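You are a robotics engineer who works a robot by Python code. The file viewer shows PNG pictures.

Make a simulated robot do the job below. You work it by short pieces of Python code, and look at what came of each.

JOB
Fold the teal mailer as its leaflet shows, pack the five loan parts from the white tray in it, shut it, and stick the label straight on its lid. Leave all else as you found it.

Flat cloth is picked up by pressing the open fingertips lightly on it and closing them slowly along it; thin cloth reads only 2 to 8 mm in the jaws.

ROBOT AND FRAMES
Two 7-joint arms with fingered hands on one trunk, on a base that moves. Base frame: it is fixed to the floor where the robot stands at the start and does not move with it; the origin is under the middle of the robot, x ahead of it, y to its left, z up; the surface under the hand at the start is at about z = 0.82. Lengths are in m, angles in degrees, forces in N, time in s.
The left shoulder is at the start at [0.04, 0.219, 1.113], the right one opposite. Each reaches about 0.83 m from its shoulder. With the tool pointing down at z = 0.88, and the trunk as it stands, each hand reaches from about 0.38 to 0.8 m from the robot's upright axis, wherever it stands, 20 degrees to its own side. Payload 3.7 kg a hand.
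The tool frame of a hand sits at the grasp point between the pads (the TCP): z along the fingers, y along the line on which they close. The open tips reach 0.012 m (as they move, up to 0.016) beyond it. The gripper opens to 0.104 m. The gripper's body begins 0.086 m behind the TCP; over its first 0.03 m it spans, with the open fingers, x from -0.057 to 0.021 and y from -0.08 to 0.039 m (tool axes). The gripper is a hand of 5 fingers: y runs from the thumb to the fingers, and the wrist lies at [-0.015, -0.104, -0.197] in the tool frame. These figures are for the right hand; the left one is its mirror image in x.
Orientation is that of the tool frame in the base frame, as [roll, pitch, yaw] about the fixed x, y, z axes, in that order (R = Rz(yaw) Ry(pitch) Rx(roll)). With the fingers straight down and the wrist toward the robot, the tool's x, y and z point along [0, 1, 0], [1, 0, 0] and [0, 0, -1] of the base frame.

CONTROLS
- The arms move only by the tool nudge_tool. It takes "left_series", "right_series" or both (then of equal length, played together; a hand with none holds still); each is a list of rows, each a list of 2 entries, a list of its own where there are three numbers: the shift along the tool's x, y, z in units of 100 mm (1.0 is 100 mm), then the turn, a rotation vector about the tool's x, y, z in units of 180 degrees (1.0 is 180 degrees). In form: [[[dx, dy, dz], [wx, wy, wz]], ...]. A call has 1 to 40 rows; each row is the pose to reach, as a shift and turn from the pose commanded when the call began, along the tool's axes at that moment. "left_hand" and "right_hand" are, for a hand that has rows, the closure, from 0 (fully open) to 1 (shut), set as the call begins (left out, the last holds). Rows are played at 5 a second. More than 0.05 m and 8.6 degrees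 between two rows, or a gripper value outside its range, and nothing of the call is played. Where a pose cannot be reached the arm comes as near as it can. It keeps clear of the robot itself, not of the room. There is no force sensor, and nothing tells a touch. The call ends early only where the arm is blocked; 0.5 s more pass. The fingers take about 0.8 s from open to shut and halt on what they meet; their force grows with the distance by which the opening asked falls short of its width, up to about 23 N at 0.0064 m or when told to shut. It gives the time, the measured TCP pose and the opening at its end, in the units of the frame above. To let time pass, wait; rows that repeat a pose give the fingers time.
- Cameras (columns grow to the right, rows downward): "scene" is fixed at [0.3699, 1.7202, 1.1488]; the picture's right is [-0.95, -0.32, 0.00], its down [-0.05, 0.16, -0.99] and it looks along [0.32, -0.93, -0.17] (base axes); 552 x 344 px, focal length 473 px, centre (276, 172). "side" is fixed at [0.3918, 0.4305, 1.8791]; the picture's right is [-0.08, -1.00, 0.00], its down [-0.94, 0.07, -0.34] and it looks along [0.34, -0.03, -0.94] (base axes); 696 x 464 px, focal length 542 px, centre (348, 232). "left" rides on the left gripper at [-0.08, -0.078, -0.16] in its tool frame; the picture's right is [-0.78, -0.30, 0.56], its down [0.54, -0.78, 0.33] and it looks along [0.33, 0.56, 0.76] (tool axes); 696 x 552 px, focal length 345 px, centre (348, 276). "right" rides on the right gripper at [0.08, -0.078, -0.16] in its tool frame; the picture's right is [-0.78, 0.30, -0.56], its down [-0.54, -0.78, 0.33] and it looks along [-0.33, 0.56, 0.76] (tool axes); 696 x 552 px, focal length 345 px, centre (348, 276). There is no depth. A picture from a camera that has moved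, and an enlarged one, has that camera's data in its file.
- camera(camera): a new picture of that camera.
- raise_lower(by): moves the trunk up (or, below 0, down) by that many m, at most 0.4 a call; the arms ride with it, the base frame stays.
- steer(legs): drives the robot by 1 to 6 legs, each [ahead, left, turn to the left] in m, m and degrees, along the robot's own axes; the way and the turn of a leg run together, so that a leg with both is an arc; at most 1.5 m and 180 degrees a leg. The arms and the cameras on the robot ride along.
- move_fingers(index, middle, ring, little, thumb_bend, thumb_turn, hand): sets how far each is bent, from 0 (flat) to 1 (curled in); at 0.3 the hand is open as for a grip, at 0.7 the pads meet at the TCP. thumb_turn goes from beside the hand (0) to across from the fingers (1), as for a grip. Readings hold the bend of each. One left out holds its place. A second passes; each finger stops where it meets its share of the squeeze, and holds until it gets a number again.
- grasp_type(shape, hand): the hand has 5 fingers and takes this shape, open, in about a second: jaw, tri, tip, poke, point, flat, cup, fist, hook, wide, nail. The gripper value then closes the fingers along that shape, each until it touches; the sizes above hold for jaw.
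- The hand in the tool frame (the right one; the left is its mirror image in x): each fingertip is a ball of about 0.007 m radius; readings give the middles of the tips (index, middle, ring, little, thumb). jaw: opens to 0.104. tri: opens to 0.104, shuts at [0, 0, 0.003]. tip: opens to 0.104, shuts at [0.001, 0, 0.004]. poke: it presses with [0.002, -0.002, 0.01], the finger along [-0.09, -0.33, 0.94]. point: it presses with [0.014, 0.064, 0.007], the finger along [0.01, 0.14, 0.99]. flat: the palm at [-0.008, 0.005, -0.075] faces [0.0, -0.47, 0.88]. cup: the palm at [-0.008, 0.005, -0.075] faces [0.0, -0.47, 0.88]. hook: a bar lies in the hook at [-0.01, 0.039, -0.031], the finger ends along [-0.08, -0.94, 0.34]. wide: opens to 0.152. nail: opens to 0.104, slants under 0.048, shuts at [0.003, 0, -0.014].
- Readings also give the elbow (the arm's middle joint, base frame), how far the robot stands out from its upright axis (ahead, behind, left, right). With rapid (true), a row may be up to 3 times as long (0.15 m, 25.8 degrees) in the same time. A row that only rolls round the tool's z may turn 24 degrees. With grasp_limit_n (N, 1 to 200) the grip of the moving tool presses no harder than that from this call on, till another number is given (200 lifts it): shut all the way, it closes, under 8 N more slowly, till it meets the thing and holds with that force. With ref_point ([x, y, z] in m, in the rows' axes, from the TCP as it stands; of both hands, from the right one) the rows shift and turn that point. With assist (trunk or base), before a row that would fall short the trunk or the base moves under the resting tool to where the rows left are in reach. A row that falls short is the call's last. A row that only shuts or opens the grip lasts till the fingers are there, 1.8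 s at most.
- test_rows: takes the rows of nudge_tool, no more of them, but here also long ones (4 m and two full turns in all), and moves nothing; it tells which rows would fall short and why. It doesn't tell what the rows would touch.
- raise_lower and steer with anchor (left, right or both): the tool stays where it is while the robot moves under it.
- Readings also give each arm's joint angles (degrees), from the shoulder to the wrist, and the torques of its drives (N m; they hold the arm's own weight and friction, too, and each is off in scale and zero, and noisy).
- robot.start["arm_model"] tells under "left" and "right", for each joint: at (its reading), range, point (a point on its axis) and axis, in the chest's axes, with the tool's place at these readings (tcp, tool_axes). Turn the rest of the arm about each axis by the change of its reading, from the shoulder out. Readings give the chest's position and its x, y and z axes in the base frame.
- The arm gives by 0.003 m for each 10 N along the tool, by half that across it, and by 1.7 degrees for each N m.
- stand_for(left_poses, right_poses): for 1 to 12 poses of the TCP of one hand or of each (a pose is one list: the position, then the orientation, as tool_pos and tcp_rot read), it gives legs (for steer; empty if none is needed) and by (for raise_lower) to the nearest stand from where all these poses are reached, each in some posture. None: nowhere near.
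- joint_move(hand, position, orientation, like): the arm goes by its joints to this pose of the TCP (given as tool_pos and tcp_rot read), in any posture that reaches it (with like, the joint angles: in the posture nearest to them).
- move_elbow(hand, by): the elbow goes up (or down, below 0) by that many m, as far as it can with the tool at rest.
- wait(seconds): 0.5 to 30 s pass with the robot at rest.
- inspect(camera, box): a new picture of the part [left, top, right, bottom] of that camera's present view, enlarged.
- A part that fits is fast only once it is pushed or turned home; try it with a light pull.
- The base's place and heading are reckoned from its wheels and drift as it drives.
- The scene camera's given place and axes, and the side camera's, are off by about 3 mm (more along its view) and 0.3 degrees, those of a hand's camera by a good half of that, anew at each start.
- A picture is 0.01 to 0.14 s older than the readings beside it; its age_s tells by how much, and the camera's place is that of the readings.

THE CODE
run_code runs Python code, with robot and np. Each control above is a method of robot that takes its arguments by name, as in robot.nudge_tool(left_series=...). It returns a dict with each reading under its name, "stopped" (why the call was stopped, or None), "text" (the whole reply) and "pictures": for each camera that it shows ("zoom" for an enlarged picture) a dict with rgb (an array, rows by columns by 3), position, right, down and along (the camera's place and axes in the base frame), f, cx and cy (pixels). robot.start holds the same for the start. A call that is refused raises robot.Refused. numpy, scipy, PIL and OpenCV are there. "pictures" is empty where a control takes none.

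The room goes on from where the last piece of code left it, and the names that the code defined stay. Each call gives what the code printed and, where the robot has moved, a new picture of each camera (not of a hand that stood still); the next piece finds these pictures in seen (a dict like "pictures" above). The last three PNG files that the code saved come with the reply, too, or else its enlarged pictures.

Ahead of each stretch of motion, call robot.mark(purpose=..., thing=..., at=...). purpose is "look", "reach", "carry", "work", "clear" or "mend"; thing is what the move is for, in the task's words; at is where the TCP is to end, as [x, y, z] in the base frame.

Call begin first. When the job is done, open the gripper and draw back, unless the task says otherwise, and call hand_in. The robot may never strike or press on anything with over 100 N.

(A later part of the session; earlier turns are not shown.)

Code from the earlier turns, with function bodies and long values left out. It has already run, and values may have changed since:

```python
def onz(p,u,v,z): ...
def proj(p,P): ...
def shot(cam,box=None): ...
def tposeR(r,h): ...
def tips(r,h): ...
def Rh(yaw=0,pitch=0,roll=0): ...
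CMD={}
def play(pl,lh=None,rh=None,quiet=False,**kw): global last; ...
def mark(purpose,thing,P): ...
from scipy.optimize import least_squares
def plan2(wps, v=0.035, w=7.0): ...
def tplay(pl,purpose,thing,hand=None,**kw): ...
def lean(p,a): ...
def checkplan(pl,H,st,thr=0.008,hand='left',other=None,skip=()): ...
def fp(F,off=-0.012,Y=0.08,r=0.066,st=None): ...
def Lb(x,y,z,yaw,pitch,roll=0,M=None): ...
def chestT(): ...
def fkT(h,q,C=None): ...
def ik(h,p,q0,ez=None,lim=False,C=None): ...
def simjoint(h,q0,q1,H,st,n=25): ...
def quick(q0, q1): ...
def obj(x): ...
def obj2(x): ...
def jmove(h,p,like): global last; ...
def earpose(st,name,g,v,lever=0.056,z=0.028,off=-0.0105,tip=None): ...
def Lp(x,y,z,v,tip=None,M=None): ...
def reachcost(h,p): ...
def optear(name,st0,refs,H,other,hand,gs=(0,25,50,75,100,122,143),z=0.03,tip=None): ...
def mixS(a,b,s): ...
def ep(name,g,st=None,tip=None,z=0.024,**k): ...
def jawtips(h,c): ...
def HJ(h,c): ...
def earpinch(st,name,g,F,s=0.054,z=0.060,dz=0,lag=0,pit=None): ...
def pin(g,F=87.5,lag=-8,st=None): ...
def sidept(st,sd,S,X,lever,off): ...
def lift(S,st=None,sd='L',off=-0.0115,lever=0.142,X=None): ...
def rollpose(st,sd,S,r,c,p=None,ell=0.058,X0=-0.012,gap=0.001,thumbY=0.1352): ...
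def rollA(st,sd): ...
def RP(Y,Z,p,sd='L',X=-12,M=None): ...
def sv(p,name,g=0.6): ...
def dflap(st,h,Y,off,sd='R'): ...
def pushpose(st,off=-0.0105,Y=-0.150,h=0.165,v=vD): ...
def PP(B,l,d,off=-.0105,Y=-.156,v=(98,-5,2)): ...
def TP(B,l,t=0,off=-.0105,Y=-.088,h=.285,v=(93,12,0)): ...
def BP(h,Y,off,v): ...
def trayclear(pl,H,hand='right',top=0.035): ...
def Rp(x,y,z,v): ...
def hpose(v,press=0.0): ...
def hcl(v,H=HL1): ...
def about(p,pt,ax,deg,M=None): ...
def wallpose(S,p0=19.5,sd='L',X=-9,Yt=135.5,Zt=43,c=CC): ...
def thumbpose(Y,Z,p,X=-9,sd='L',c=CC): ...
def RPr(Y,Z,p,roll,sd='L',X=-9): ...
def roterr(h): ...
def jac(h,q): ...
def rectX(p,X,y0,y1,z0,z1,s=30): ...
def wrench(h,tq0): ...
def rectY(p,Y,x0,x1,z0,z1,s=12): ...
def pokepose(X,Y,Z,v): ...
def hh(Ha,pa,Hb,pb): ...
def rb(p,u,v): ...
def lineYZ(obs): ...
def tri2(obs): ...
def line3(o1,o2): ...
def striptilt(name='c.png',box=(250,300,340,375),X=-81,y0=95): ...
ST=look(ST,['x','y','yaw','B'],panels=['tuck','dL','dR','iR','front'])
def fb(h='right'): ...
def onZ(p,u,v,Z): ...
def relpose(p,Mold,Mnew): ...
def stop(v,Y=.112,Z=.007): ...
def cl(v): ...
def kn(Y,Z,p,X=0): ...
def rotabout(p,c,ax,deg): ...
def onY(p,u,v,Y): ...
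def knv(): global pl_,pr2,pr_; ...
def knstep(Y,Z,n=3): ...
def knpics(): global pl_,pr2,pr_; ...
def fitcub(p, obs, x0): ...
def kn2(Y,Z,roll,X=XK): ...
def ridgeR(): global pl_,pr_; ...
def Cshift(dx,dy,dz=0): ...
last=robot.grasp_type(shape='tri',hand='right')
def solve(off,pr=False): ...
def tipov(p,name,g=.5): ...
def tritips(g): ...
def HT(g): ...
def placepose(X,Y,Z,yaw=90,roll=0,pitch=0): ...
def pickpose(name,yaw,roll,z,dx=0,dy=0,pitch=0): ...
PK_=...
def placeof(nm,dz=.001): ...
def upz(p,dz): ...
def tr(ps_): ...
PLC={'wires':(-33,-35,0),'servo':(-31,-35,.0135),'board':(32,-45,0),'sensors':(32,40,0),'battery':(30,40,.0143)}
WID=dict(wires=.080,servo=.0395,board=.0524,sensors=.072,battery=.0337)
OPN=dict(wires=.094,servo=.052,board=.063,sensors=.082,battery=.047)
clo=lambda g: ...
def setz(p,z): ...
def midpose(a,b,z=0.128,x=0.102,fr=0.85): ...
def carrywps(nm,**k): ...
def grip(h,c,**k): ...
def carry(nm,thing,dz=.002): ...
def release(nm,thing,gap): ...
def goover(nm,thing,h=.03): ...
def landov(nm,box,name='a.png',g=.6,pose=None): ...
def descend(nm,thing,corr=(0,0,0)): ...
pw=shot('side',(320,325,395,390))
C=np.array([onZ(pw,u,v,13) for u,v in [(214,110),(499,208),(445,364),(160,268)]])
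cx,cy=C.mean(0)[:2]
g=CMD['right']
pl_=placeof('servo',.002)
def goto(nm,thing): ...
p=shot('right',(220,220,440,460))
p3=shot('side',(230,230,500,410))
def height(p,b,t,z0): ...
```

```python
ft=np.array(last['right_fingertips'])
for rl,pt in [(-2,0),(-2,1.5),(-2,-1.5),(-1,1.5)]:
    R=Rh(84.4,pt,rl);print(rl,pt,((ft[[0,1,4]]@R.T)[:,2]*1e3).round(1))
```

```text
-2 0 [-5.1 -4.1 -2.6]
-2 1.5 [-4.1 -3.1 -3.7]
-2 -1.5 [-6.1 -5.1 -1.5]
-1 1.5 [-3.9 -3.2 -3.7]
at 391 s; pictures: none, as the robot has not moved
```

```python
PK_['board']=pickpose('board',84.4,-2,.0100,dx=.003,dy=0,pitch=1.5)
print(PK_['board'][0],CMD['right'][0])
pl=plan2([dict(right=PK_['board'],v=.012,w=4)])
tplay(pl,'reach','circuit board','right');t=(tips(last,'right')*1e3).round(1)[[0,1,4]];print(t)
if t[:,2].max()<12.2:
    r=grip('right',1.0,grasp_limit_n=10)
    print(last['right_fingertips'],last['clock'],(tips(last,'right')*1e3).round(1)[[0,1,4]])
p=shot('right',(220,220,440,460));sv(p,'a.png',.6)
```

```text
[0.2544 0.0846 0.0135] [0.2541 0.0837 0.014 ]
right TCP [256.2  83.1  16.5] err [ 1.8 -1.5  3. ] rot err 0.4 gap 0.0649 q [45.6, 40.8, -24.5, 74.2, -94.9, 94.5, 108.9] elbow [-30. -44. 139.]
[[250.4 121.9  13.8]
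 [268.1 120.8  13.3]
 [251.7  42.5  13. ]]
at 391 s; pictures: scene, right, side, a.png
```

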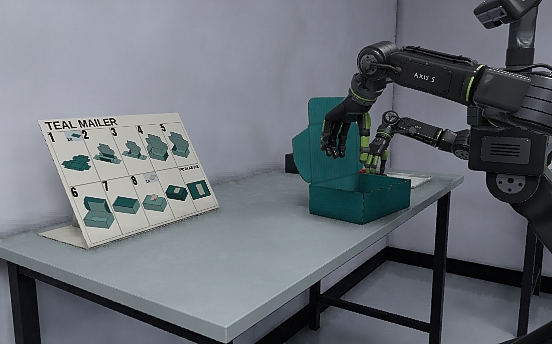

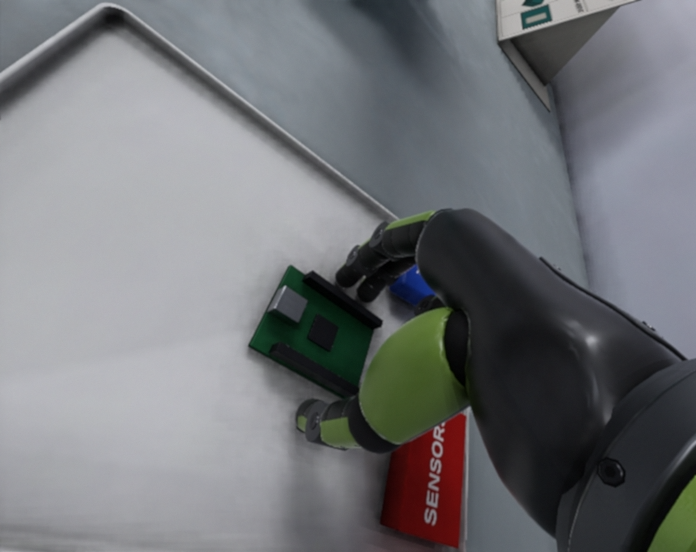

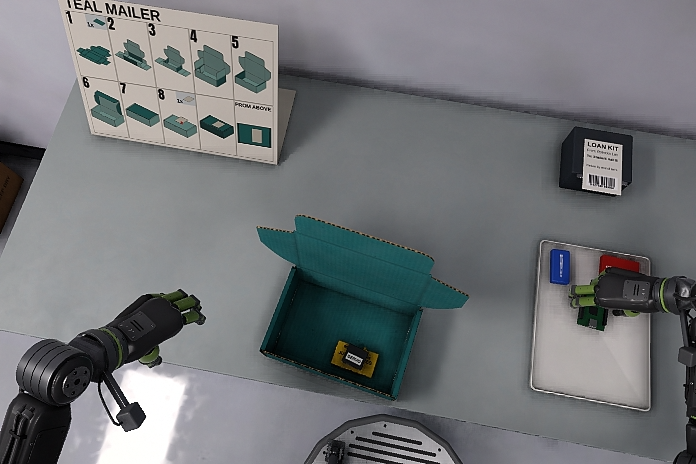

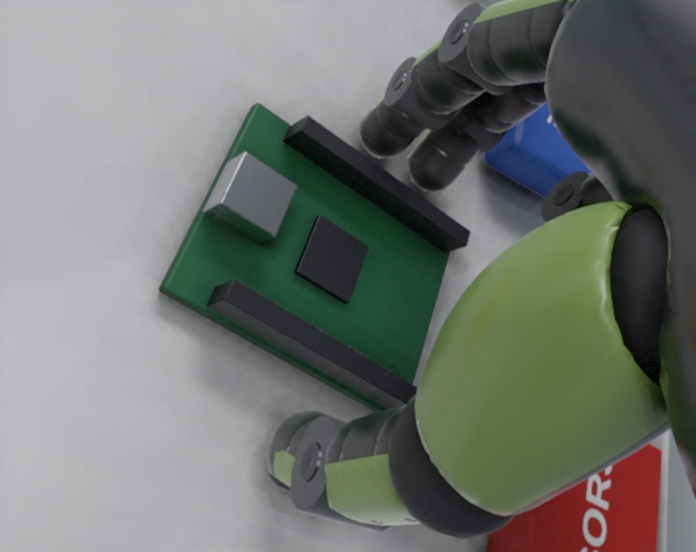

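```python
tq0=np.array(last['right_joint torques']);z0=tposeR(last,'right')[0][2]
pl={'right':[upz(CMD['right'],-.0025)]}
mark('reach','circuit board',pl['right'][0][0]);play(pl)
t=(tips(last,'right')*1e3).round(1)[[0,1,4]];print(t,tq0,last['right_joint torques'])
try: print(wrench('right',tq0))
except Exception as e: print(e)
p=shot('right',(220,220,440,460));sv(p,'a.png',.6)
```

```text
right TCP [256.   83.3  16.4] err [ 1.6 -1.3  5.4] rot err 0.8 gap 0.0662 q [45.7, 40.8, -24.7, 74.3, -95.2, 94.5, 109.0] elbow [-30. -44. 139.]
[[250.2 122.1  13.3]
 [268.  121.   12.9]
 [251.5  42.7  13.2]] [10.95  5.07  3.3   0.76  0.44 -0.14 -0.18] [8.97, 5.4, 2.0, 0.04, -0.03, -0.11, -0.25]
(array([-0.9, -0.6, -4.2]), array([-0.08, -0.26, -0.11]))
at 392 s; pictures: scene, side, a.png
```

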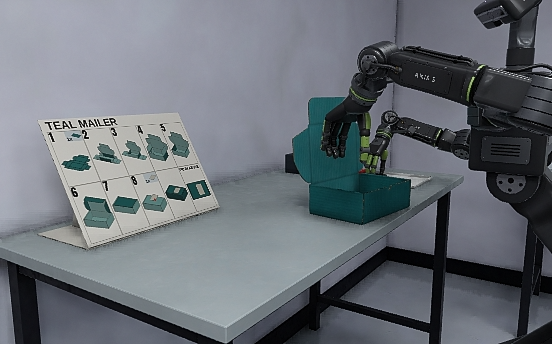

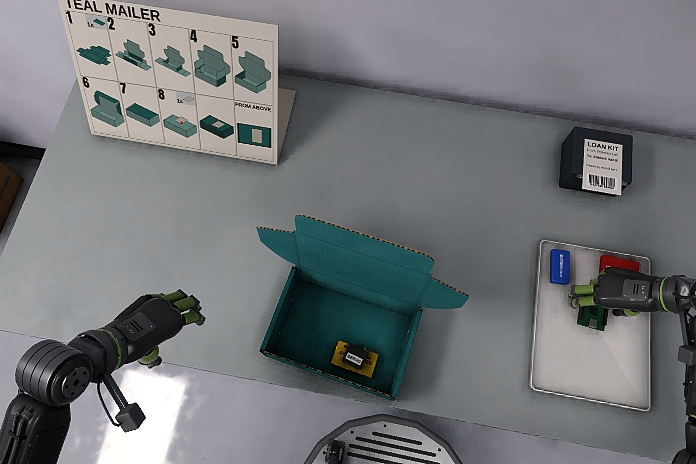

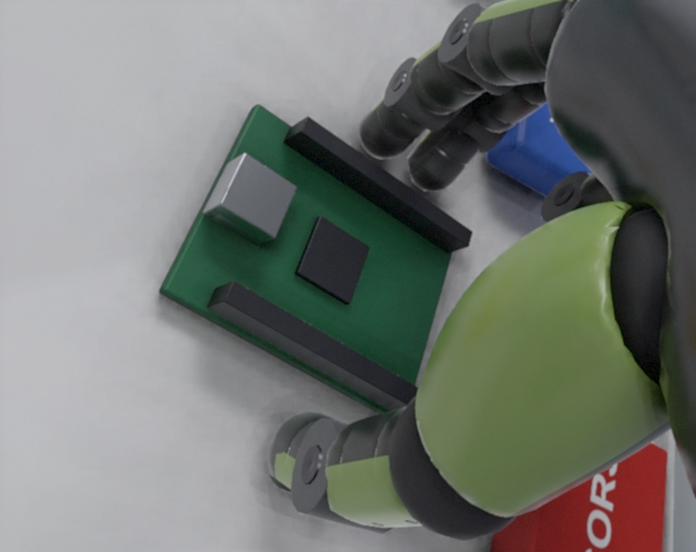

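```python
g=upz(CMD['right'],.0045)
play({'right':[g,g,g,g]},rh=1.0,grasp_limit_n=10)
print(last['right_fingertips'],last['clock'],(tips(last,'right')*1e3).round(1)[[0,1,4]])
p=shot('right',(220,220,440,460));sv(p,'a.png',.6)
```

```text
right TCP [257.6  83.1  17. ] err [ 3.2 -1.5  1.5] rot err 0.6 gap 0.0447 q [46.0, 40.8, -24.7, 73.8, -95.0, 94.7, 108.9] elbow [-29. -43. 138.]
[[0.0088, 0.024, 0.004], [-0.0078, 0.0245, 0.0039], [-0.0249, -0.0071, -0.055], [-0.037, -0.0089, -0.0619], [0.0007, -0.039, 0.003]] 393.1 [[251.5 108.   13.1]
 [268.  106.8  13.8]
 [253.1  44.5  13.3]]
at 393 s; pictures: scene, right, side, a.png
```

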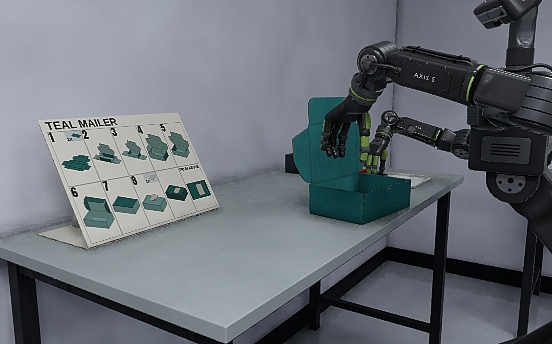

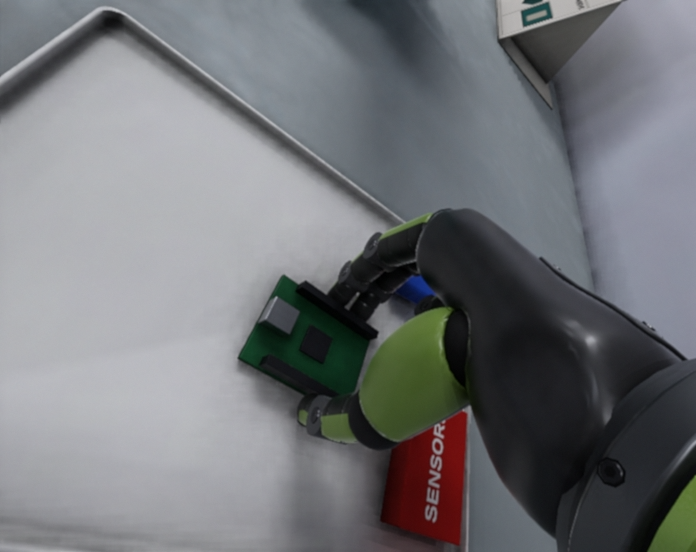

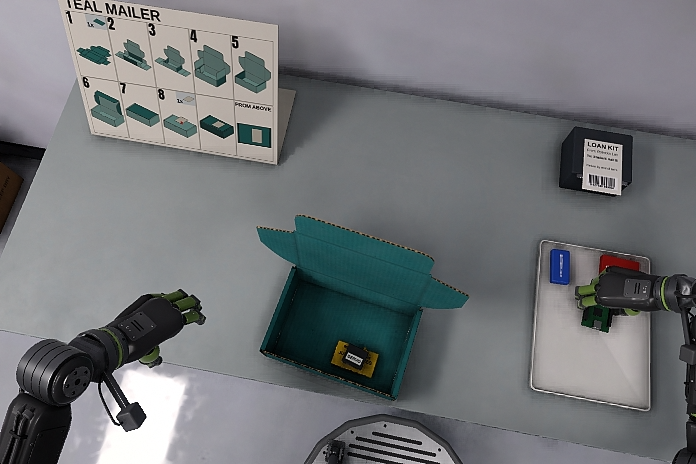

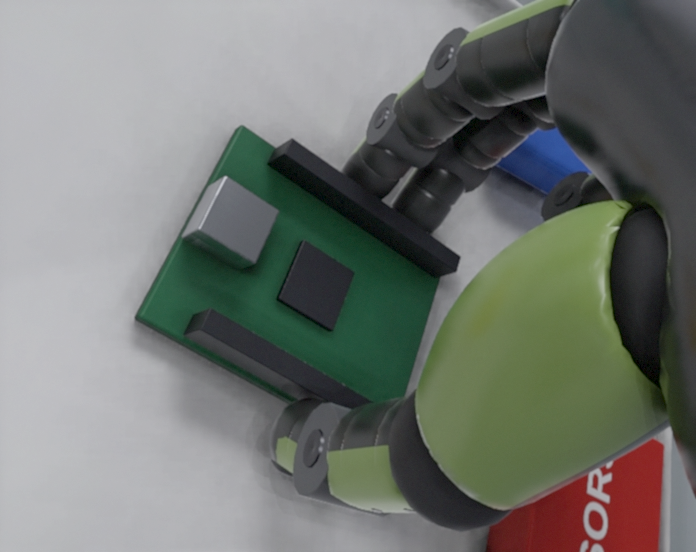

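```python
g=CMD['right']
pl=plan2([dict(right=upz(g,.012),v=.006),dict(right=upz(g,.035),v=.015)])
tplay(pl,'carry','circuit board','right');print(last['right_fingertips'])
p=shot('right',(220,220,440,460));sv(p,'a.png',.6)
```

```text
right TCP [255.   82.8  50.8] err [ 0.6 -1.9  0.3] rot err 0.1 gap 0.0418 q [48.9, 41.8, -24.2, 75.9, -93.1, 97.6, 112.4] elbow [-25. -49. 151.]
[[0.0076, 0.0225, 0.0035], [-0.0081, 0.0238, 0.0044], [-0.0249, -0.006, -0.0636], [-0.0369, -0.0063, -0.07], [0.0003, -0.0371, 0.0034]]
at 395 s; pictures: scene, right, side, a.png
```

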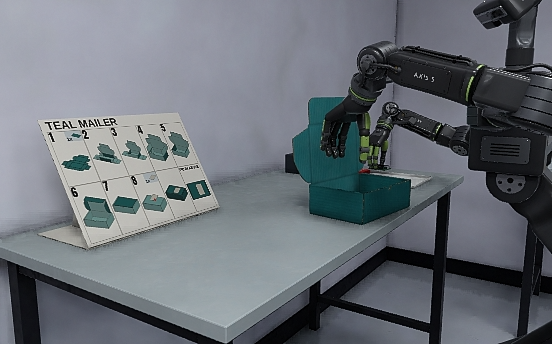

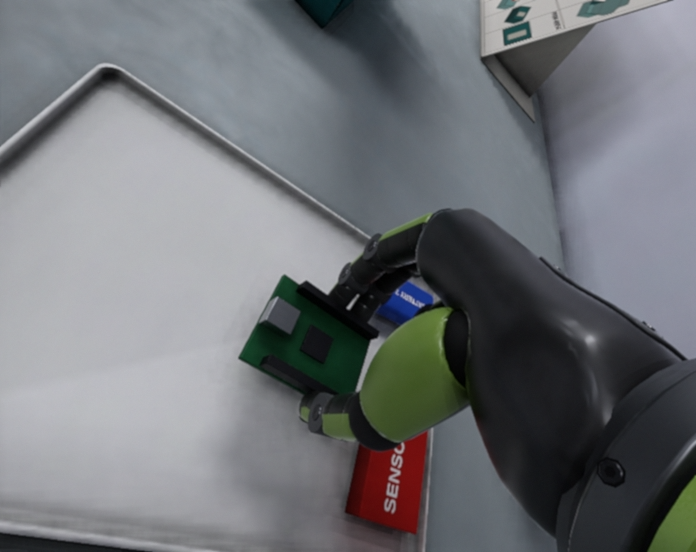

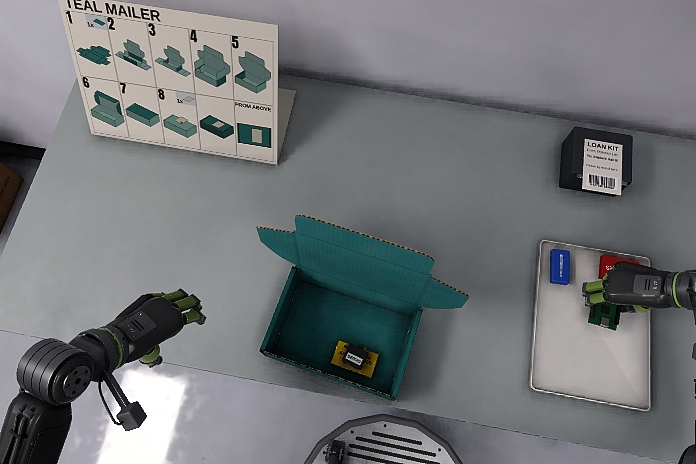

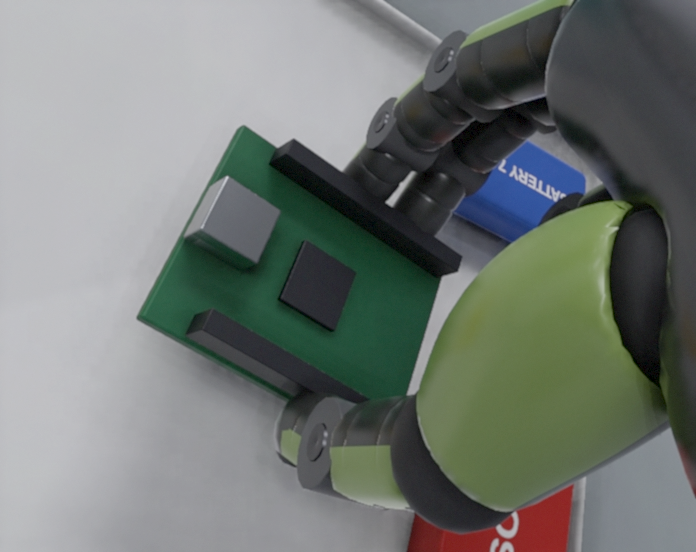

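```python
def carry2(nm,thing,pl_,lift=None):
    g=CMD['right']
    w=([dict(right=upz(g,.025),v=.02)] if lift is None else [])+[dict(right=setz(g,.088),v=.04),dict(right=midpose(g,pl_,x=.102),v=.045),dict(right=setz(pl_,.115),v=.045),dict(right=upz(pl_,.03),v=.03),dict(right=pl_,v=.014)]
    pl=plan2(w);o=checkplan(pl,HT(WID[nm]),ST,0.005,'right',skip=('table','F','floor'))
    assert not o
    tplay(pl,'carry',thing,'right');print(last['right_fingertips'])
    p=shot('right');sv(p,'a.png',.6)
    p2=shot('side',(230,230,500,410));tipov(p2,'b.png',.6)
carry2('board','circuit board',placepose(32,-42,15,90,-7.5,1.5),lift=1)
```

```text
right rows 21
right TCP [138.  509.2  16.8] err [ 0.5 -3.  -1.2] rot err 0.4 gap 0.0415 q [44.4, 2.4, -56.0, 101.7, -135.1, 81.0, 166.5] elbow [ 13. 159.  77.]
[[0.0076, 0.0225, 0.0035], [-0.0081, 0.0238, 0.0044], [-0.025, -0.005, -0.0654], [-0.0372, -0.0054, -0.0697], [0.0003, -0.0371, 0.0034]]
at 399 s; pictures: scene, right, side, a.png, b.png
```

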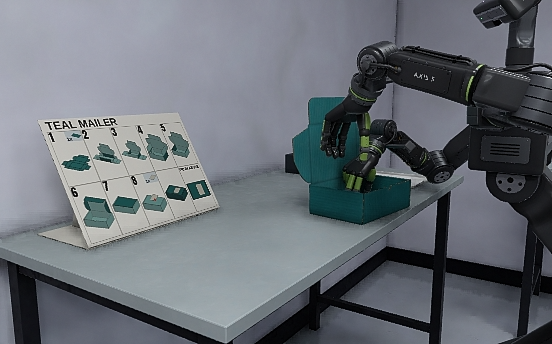

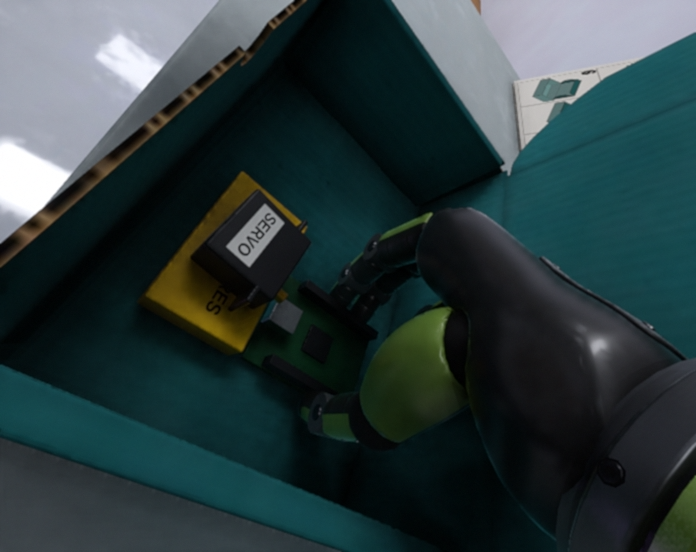

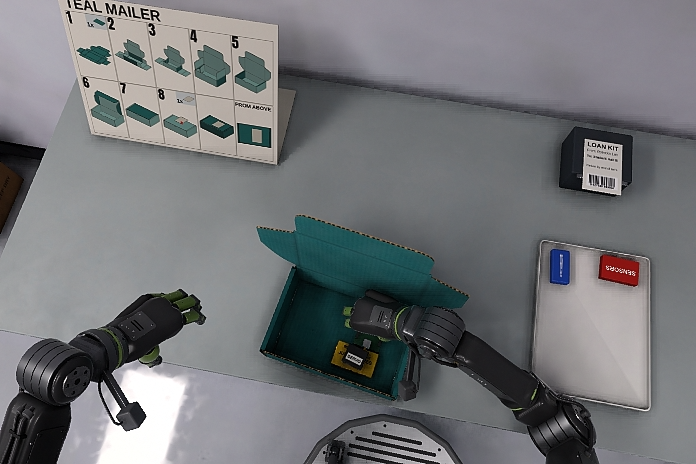

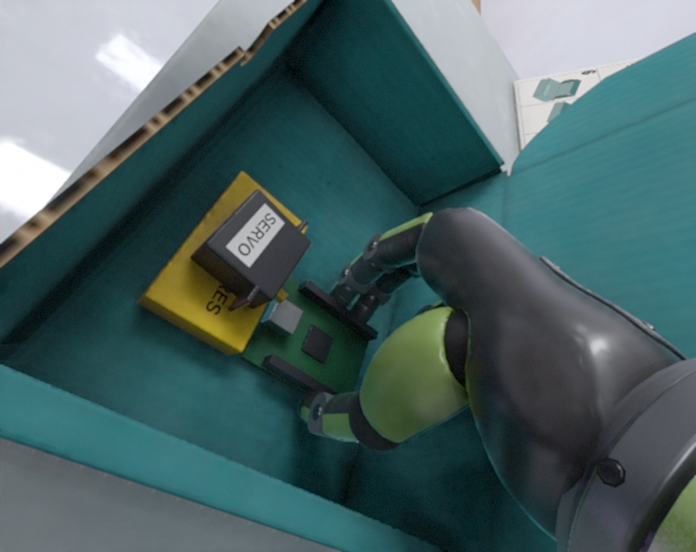

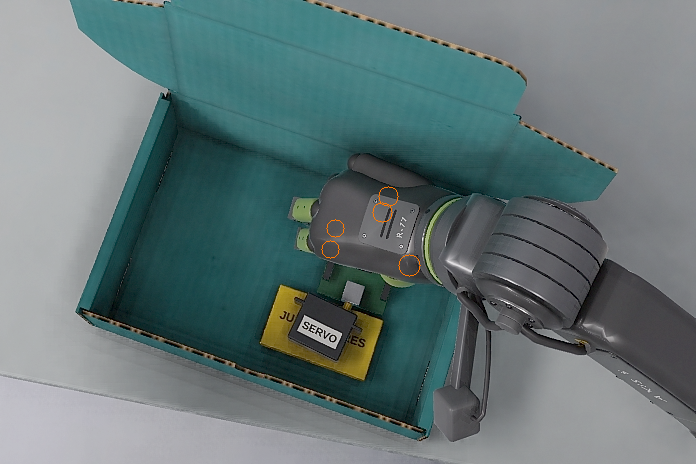

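```python
pz=shot('side',(590,245,665,295));sv(pz,'a.png',.9)
for rl in(-13,-10,-7):
    g=pickpose('sensors',87.2,rl,.0155);a=CMD['right']
    print(rl,tr([setz(a,.112),midpose(g,a),upz(g,.075),upz(g,.03),g]))
```

```text
-13 every row is in reach
-10 every row is in reach
-7 every row is in reach
at 399 s; pictures: scene, side, a.png
```

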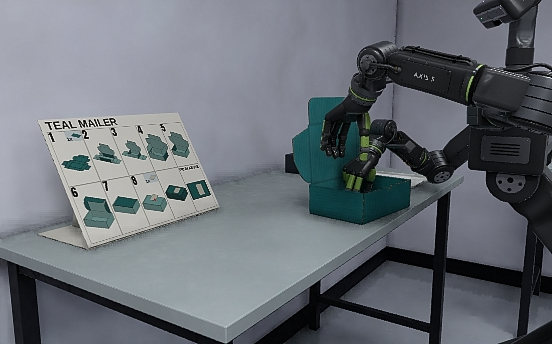

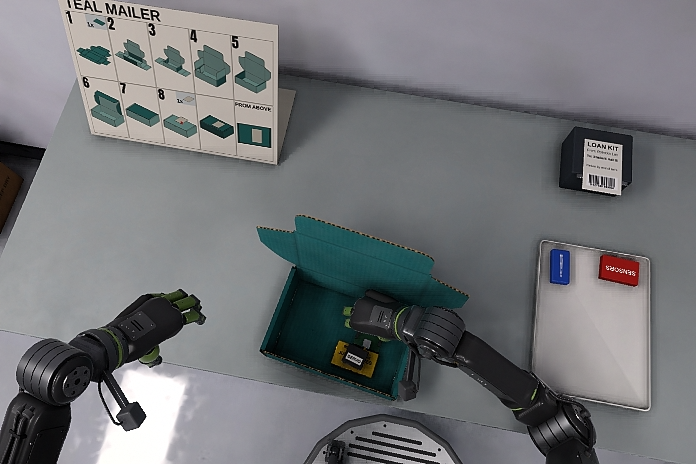

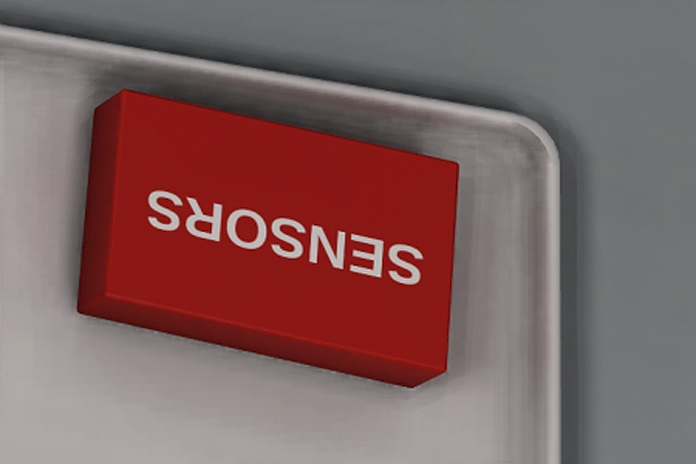

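```python
for u in[(125,89),(459,161),(447,371),(103,293)]: print('sens',(onz(pz,*u,.0173)*1e3).round(1))
for u in[(78,313),(414,388)]: print('bot',(onz(pz,*u,.003)*1e3).round(1))
for u in[(548,200),(561,200),(547,300),(560,300),(546,400),(560,400)]: print('rim',(onz(pz,*u,.015)*1e3).round(1))
```

```text
sens [367.8  73.   17.3]
sens [364.7   1.6  17.3]
sens [316.9   3.9  17.3]
sens [320.6  76.3  17.3]
bot [320.2  75.4   3. ]
bot [316.8   3.8   3. ]
rim [360.3 -18.4  15. ]
rim [360.8 -21.2  15. ]
rim [337.6 -18.2  15. ]
rim [338.1 -21.   15. ]
rim [315.1 -18.   15. ]
rim [315.7 -21.   15. ]
at 399 s; pictures: none, as the robot has not moved
```

```python
PK_['sensors']=pickpose('sensors',87.2,-9,.0150,dx=0,dy=.0028,pitch=.7)
release('board','circuit board',.070)
goover('sensors','sensors box',h=.025)
print((tips(last,'right')*1e3).round(1)[[0,1,4]])
pr=landov('sensors',(230,220,470,500))
p3=shot('side',(230,230,500,410));sv(p3,'c.png',.6)
```

```text
right rows 5
right rows 19
right TCP [343.2  39.7  45.4] err [ 1.5 -1.7  1.9] rot err 0.4 gap 0.0826 q [65.7, 32.9, -29.3, 41.1, -100.8, 95.0, 86.6] elbow [ 35.  -8. 203.]
[[0.0091, 0.0484, 0.0054], [-0.0079, 0.0474, 0.0042], [-0.0247, -0.0065, -0.0562], [-0.0363, -0.0075, -0.0616], [0.0002, -0.0484, 0.0024]]
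[[337.7  88.5  39.1]
 [354.2  86.6  42.9]
 [340.8  -8.7  42.6]]
at 406 s; pictures: scene, right, side, a.png, c.png
```

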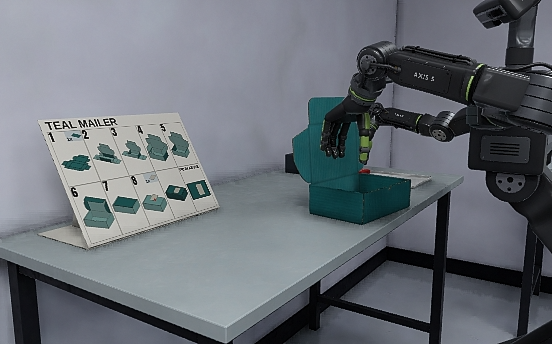

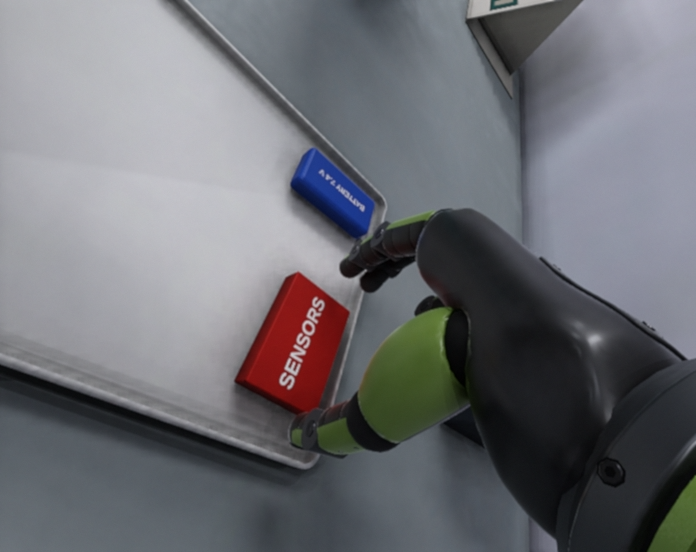

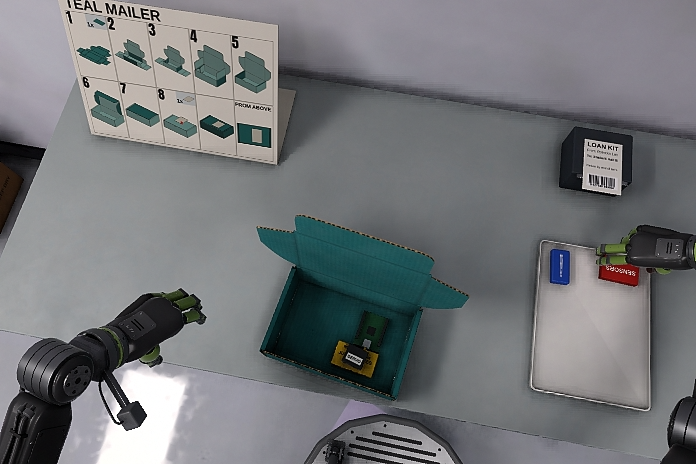

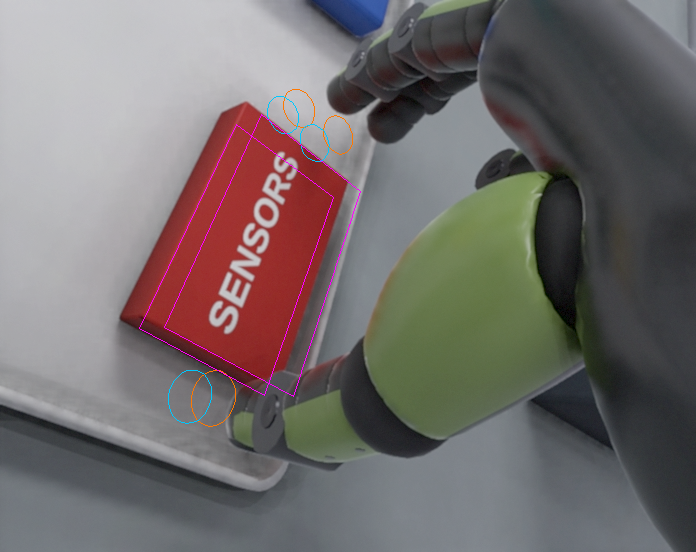

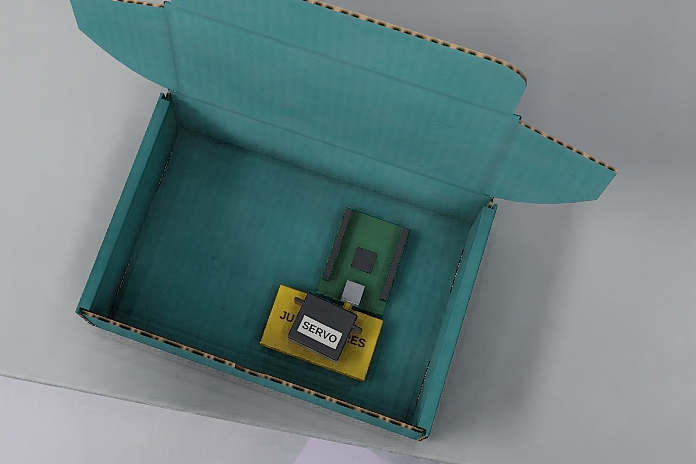

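```python
descend('sensors','sensors box',(-.0035,.0003,-.001))
p=shot('right',(230,220,470,500));sv(p,'a.png',.6)
```

```text
right TCP [339.1  39.3  16.6] err [ 0.8 -2.4 -0.9] rot err 0.2 gap 0.0826 q [62.6, 33.1, -29.3, 41.6, -100.4, 92.8, 85.2] elbow [ 28.  -9. 187.]
[[333.5  88.1  10.4]
 [350.   86.2  14.2]
 [336.8  -9.1  13.7]]
at 407 s; pictures: scene, right, side, a.png
```

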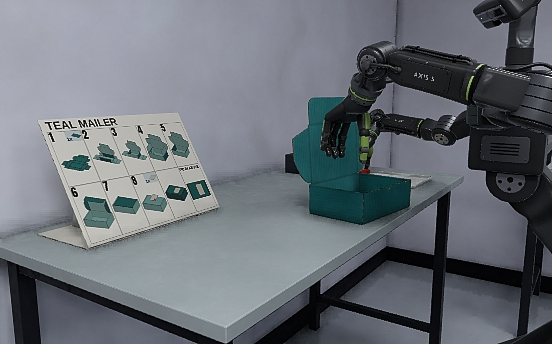

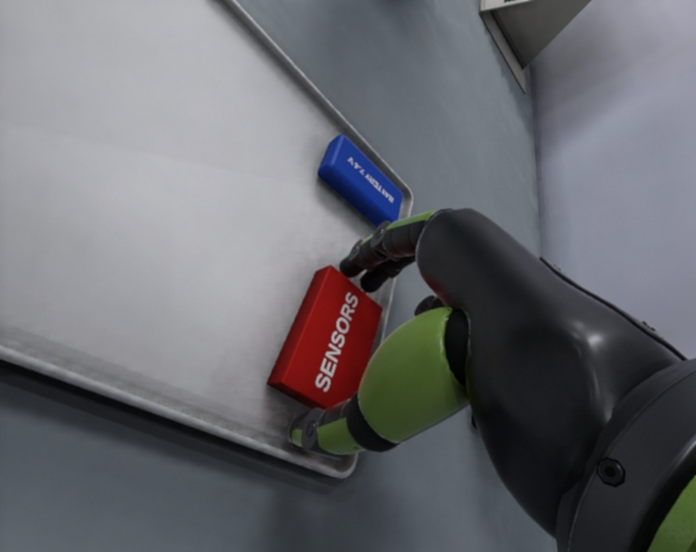

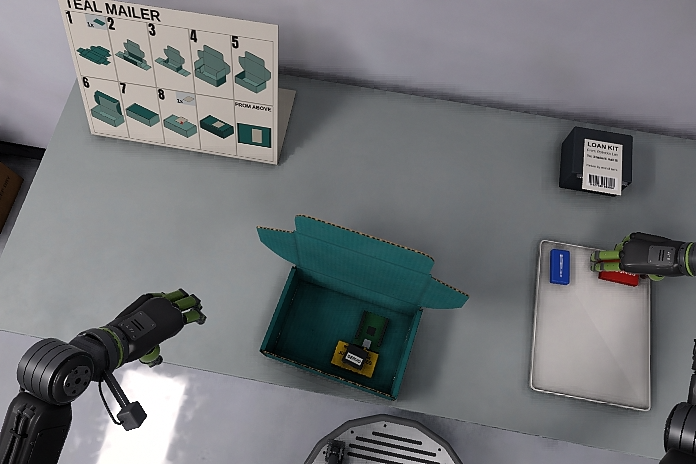

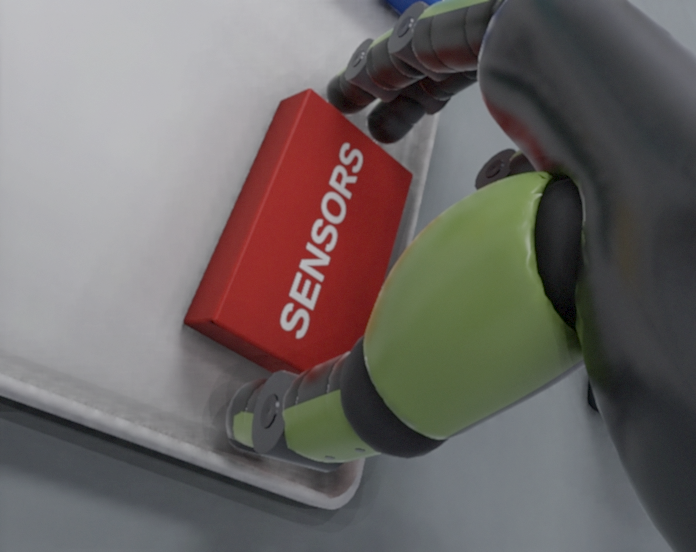

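```python
r=grip('right',1.0,grasp_limit_n=12)
print(last['right_fingertips'],last['clock'],(tips(last,'right')*1e3).round(1)[[0,1,4]])
p=shot('right',(230,220,470,500));sv(p,'c.png',.6)
assert .063<last['right_finger_gap']<.075
carry2('sensors','sensors box',placepose(28,39,15,90,-9,.7))
```

```text
right TCP [338.7  39.2  16.5] err [ 0.5 -2.5 -1. ] rot err 0.4 gap 0.0725 q [62.4, 33.2, -29.2, 41.8, -100.4, 92.8, 85.3] elbow [ 30.  -7. 185.]
[[0.0091, 0.0418, 0.0037], [-0.008, 0.0411, 0.0026], [-0.0247, -0.0065, -0.0562], [-0.0363, -0.0075, -0.0616], [-0.0003, -0.0437, 0.0031]] 408.2 [[332.6  81.4  11.8]
 [349.2  79.8  15.5]
 [337.1  -4.5  13.1]]
right rows 27
right TCP [142.9 592.6  17.6] err [-2.  -0.3 -0.4] rot err 0.2 gap 0.0691 q [53.2, -8.3, -65.5, 86.7, -136.2, 73.8, 172.1] elbow [ 39. 216. 114.]
[[0.0084, 0.041, 0.0042], [-0.0095, 0.0414, 0.0041], [-0.0241, -0.0042, -0.0647], [-0.0365, -0.0058, -0.0704], [-0.0004, -0.0406, 0.0035]]
at 414 s; pictures: scene, right, side, c.png, a.png, b.png
```

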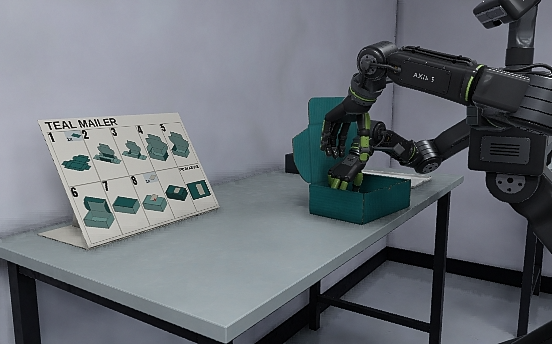

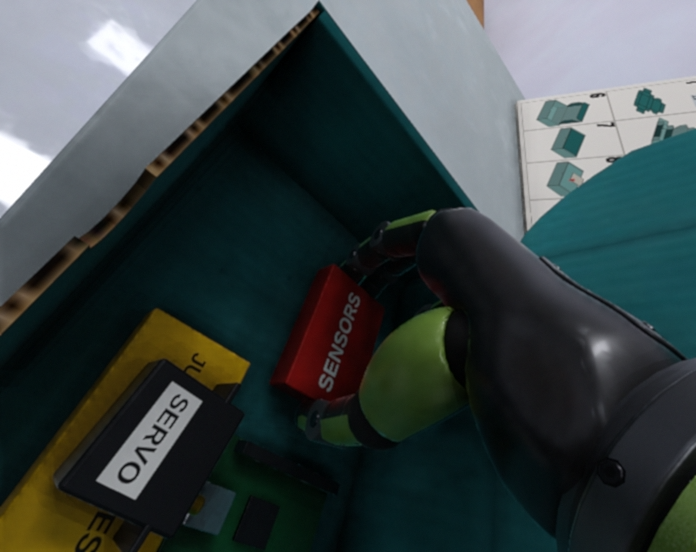

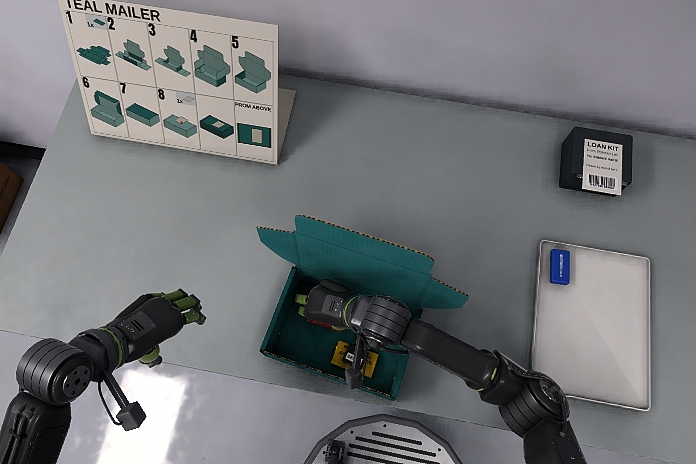

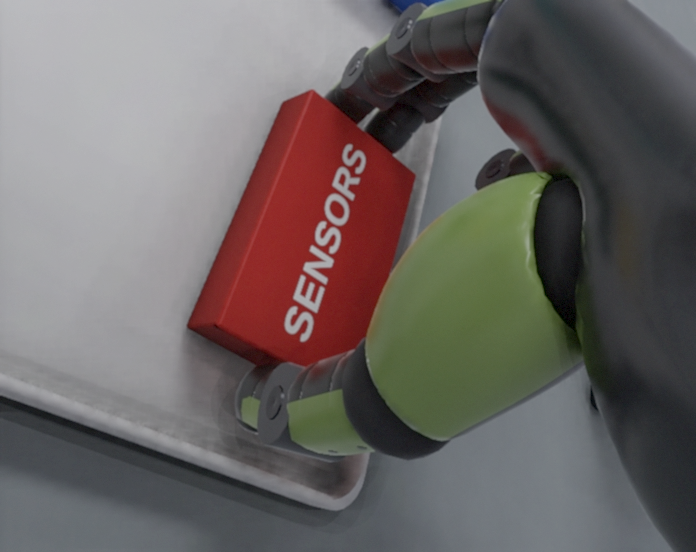

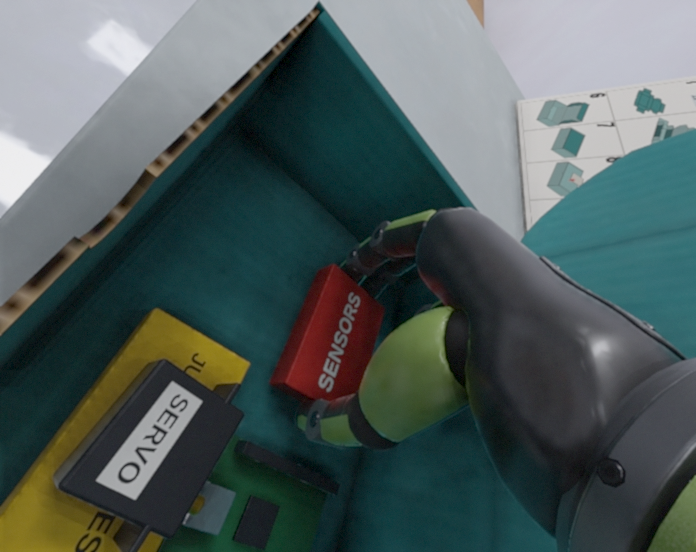

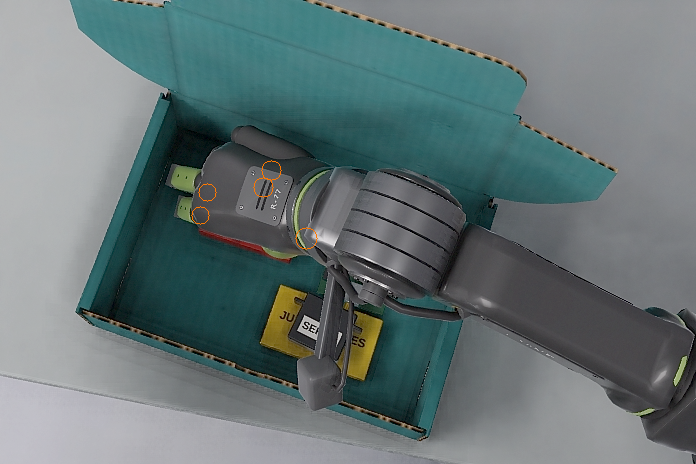

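```python
PK_['battery']=pickpose('battery',92.4,-9,.0148,dx=-.002,dy=.0012,pitch=.7);OPN['battery']=.045
release('sensors','sensors box',.082)
goto('battery','battery')
p=shot('right',(230,220,450,460));sv(p,'a.png',.6)
p3=shot('side',(230,230,500,410));sv(p3,'c.png',.6)
```

```text
right rows 5
right rows 21
right TCP [324.9 156.1  17.5] err [-0.3 -1.1 -0.8] rot err 0.1 gap 0.045 q [55.4, 27.1, -28.5, 60.6, -103.0, 92.1, 98.5] elbow [ 29.  20. 150.]
[[315.3 185.1  12.5]
 [333.  186.8  15.1]
 [326.6 126.   14.3]]
at 421 s; pictures: scene, right, side, a.png, c.png
```

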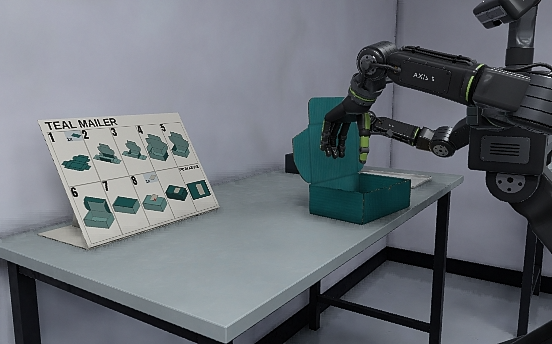

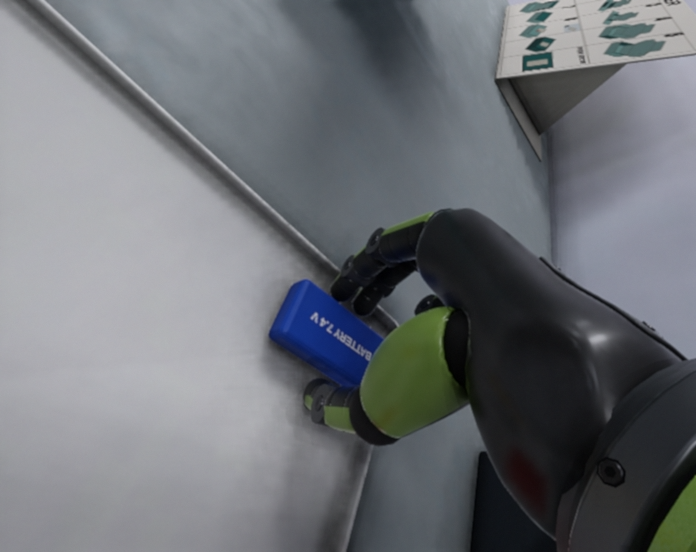

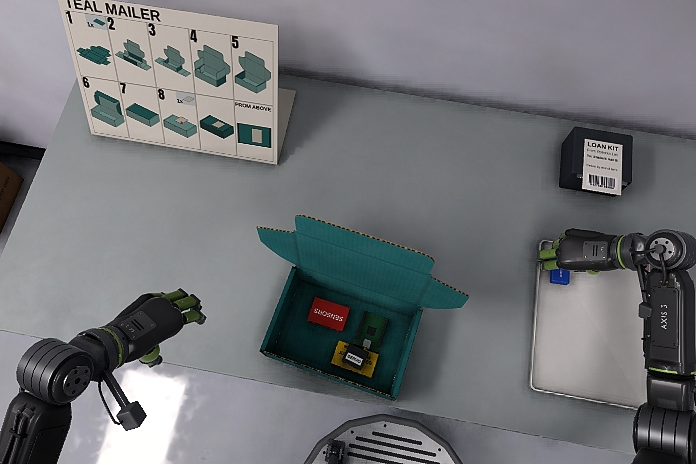

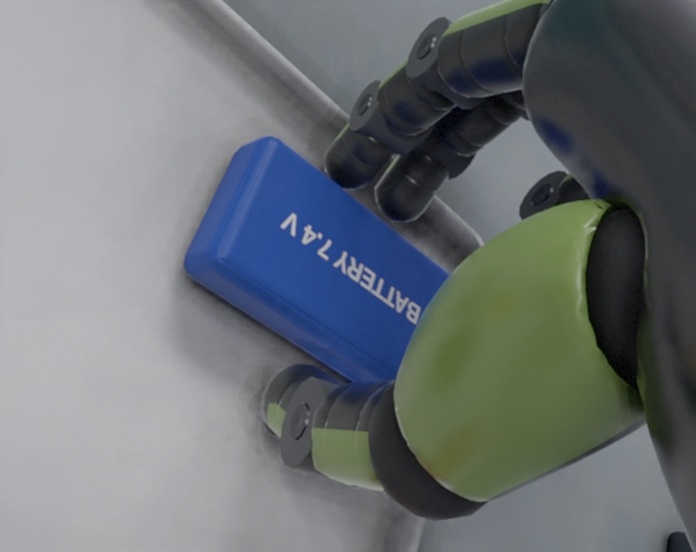

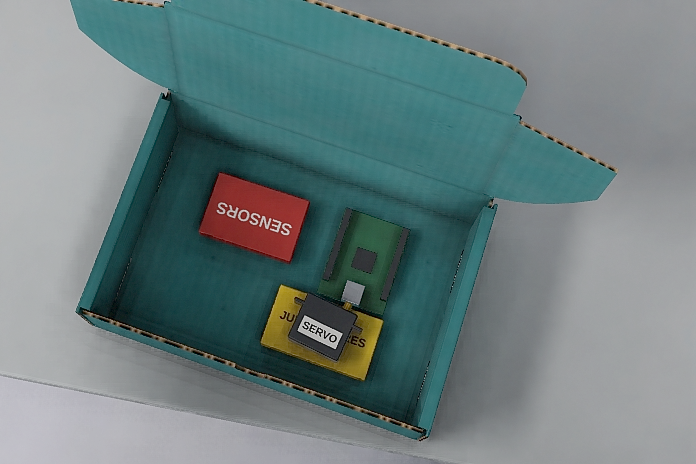

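```python
C=np.array([onZ(p3,u,v,14.3) for u,v in [(218,173),(309,201),(292,257),(200,229)]]);print(C,C.mean(0));cx,cy=C.mean(0)[:2]
r=grip('right',1.0,grasp_limit_n=12)
print(last['right_fingertips'],last['clock'],(tips(last,'right')*1e3).round(1)[[0,1,4]])
p=shot('right',(230,220,450,460));sv(p,'c.png',.6)
assert .026<last['right_finger_gap']<.038
carry2('battery','battery',placepose(min(cx,29),cy,14.3+15.3,90,-9,.7))
```

```text
[[52.  76.6 14.3]
 [53.9  4.2 14.3]
 [ 9.8  2.7 14.3]
 [ 7.5 74.8 14.3]] [30.8   39.575 14.3  ]
right TCP [324.8 156.   17.6] err [-0.4 -1.3 -0.7] rot err 0.1 gap 0.0316 q [55.4, 27.1, -28.5, 60.6, -103.0, 92.1, 98.6] elbow [ 29.  20. 150.]
[[0.0085, 0.0218, 0.0032], [-0.0089, 0.0211, 0.0038], [-0.0248, -0.0068, -0.0608], [-0.0361, -0.0064, -0.0666], [0.0, -0.0235, 0.0029]] 422.3 [[316.  177.5  13.4]
 [333.3 177.5  15.5]
 [326.3 132.5  14.4]]
right rows 25
right TCP [143.6 591.3  31.2] err [-2.4 -2.1 -1.4] rot err 0.2 gap 0.0309 q [54.4, -8.7, -64.3, 87.3, -135.5, 75.5, 172.5] elbow [ 43. 222. 124.]
[[0.0085, 0.0218, 0.0032], [-0.0089, 0.0211, 0.0038], [-0.0254, -0.0047, -0.0653], [-0.0363, -0.0048, -0.0713], [0.0, -0.0235, 0.0029]]
at 428 s; pictures: scene, right, side, c.png, a.png, b.png
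```

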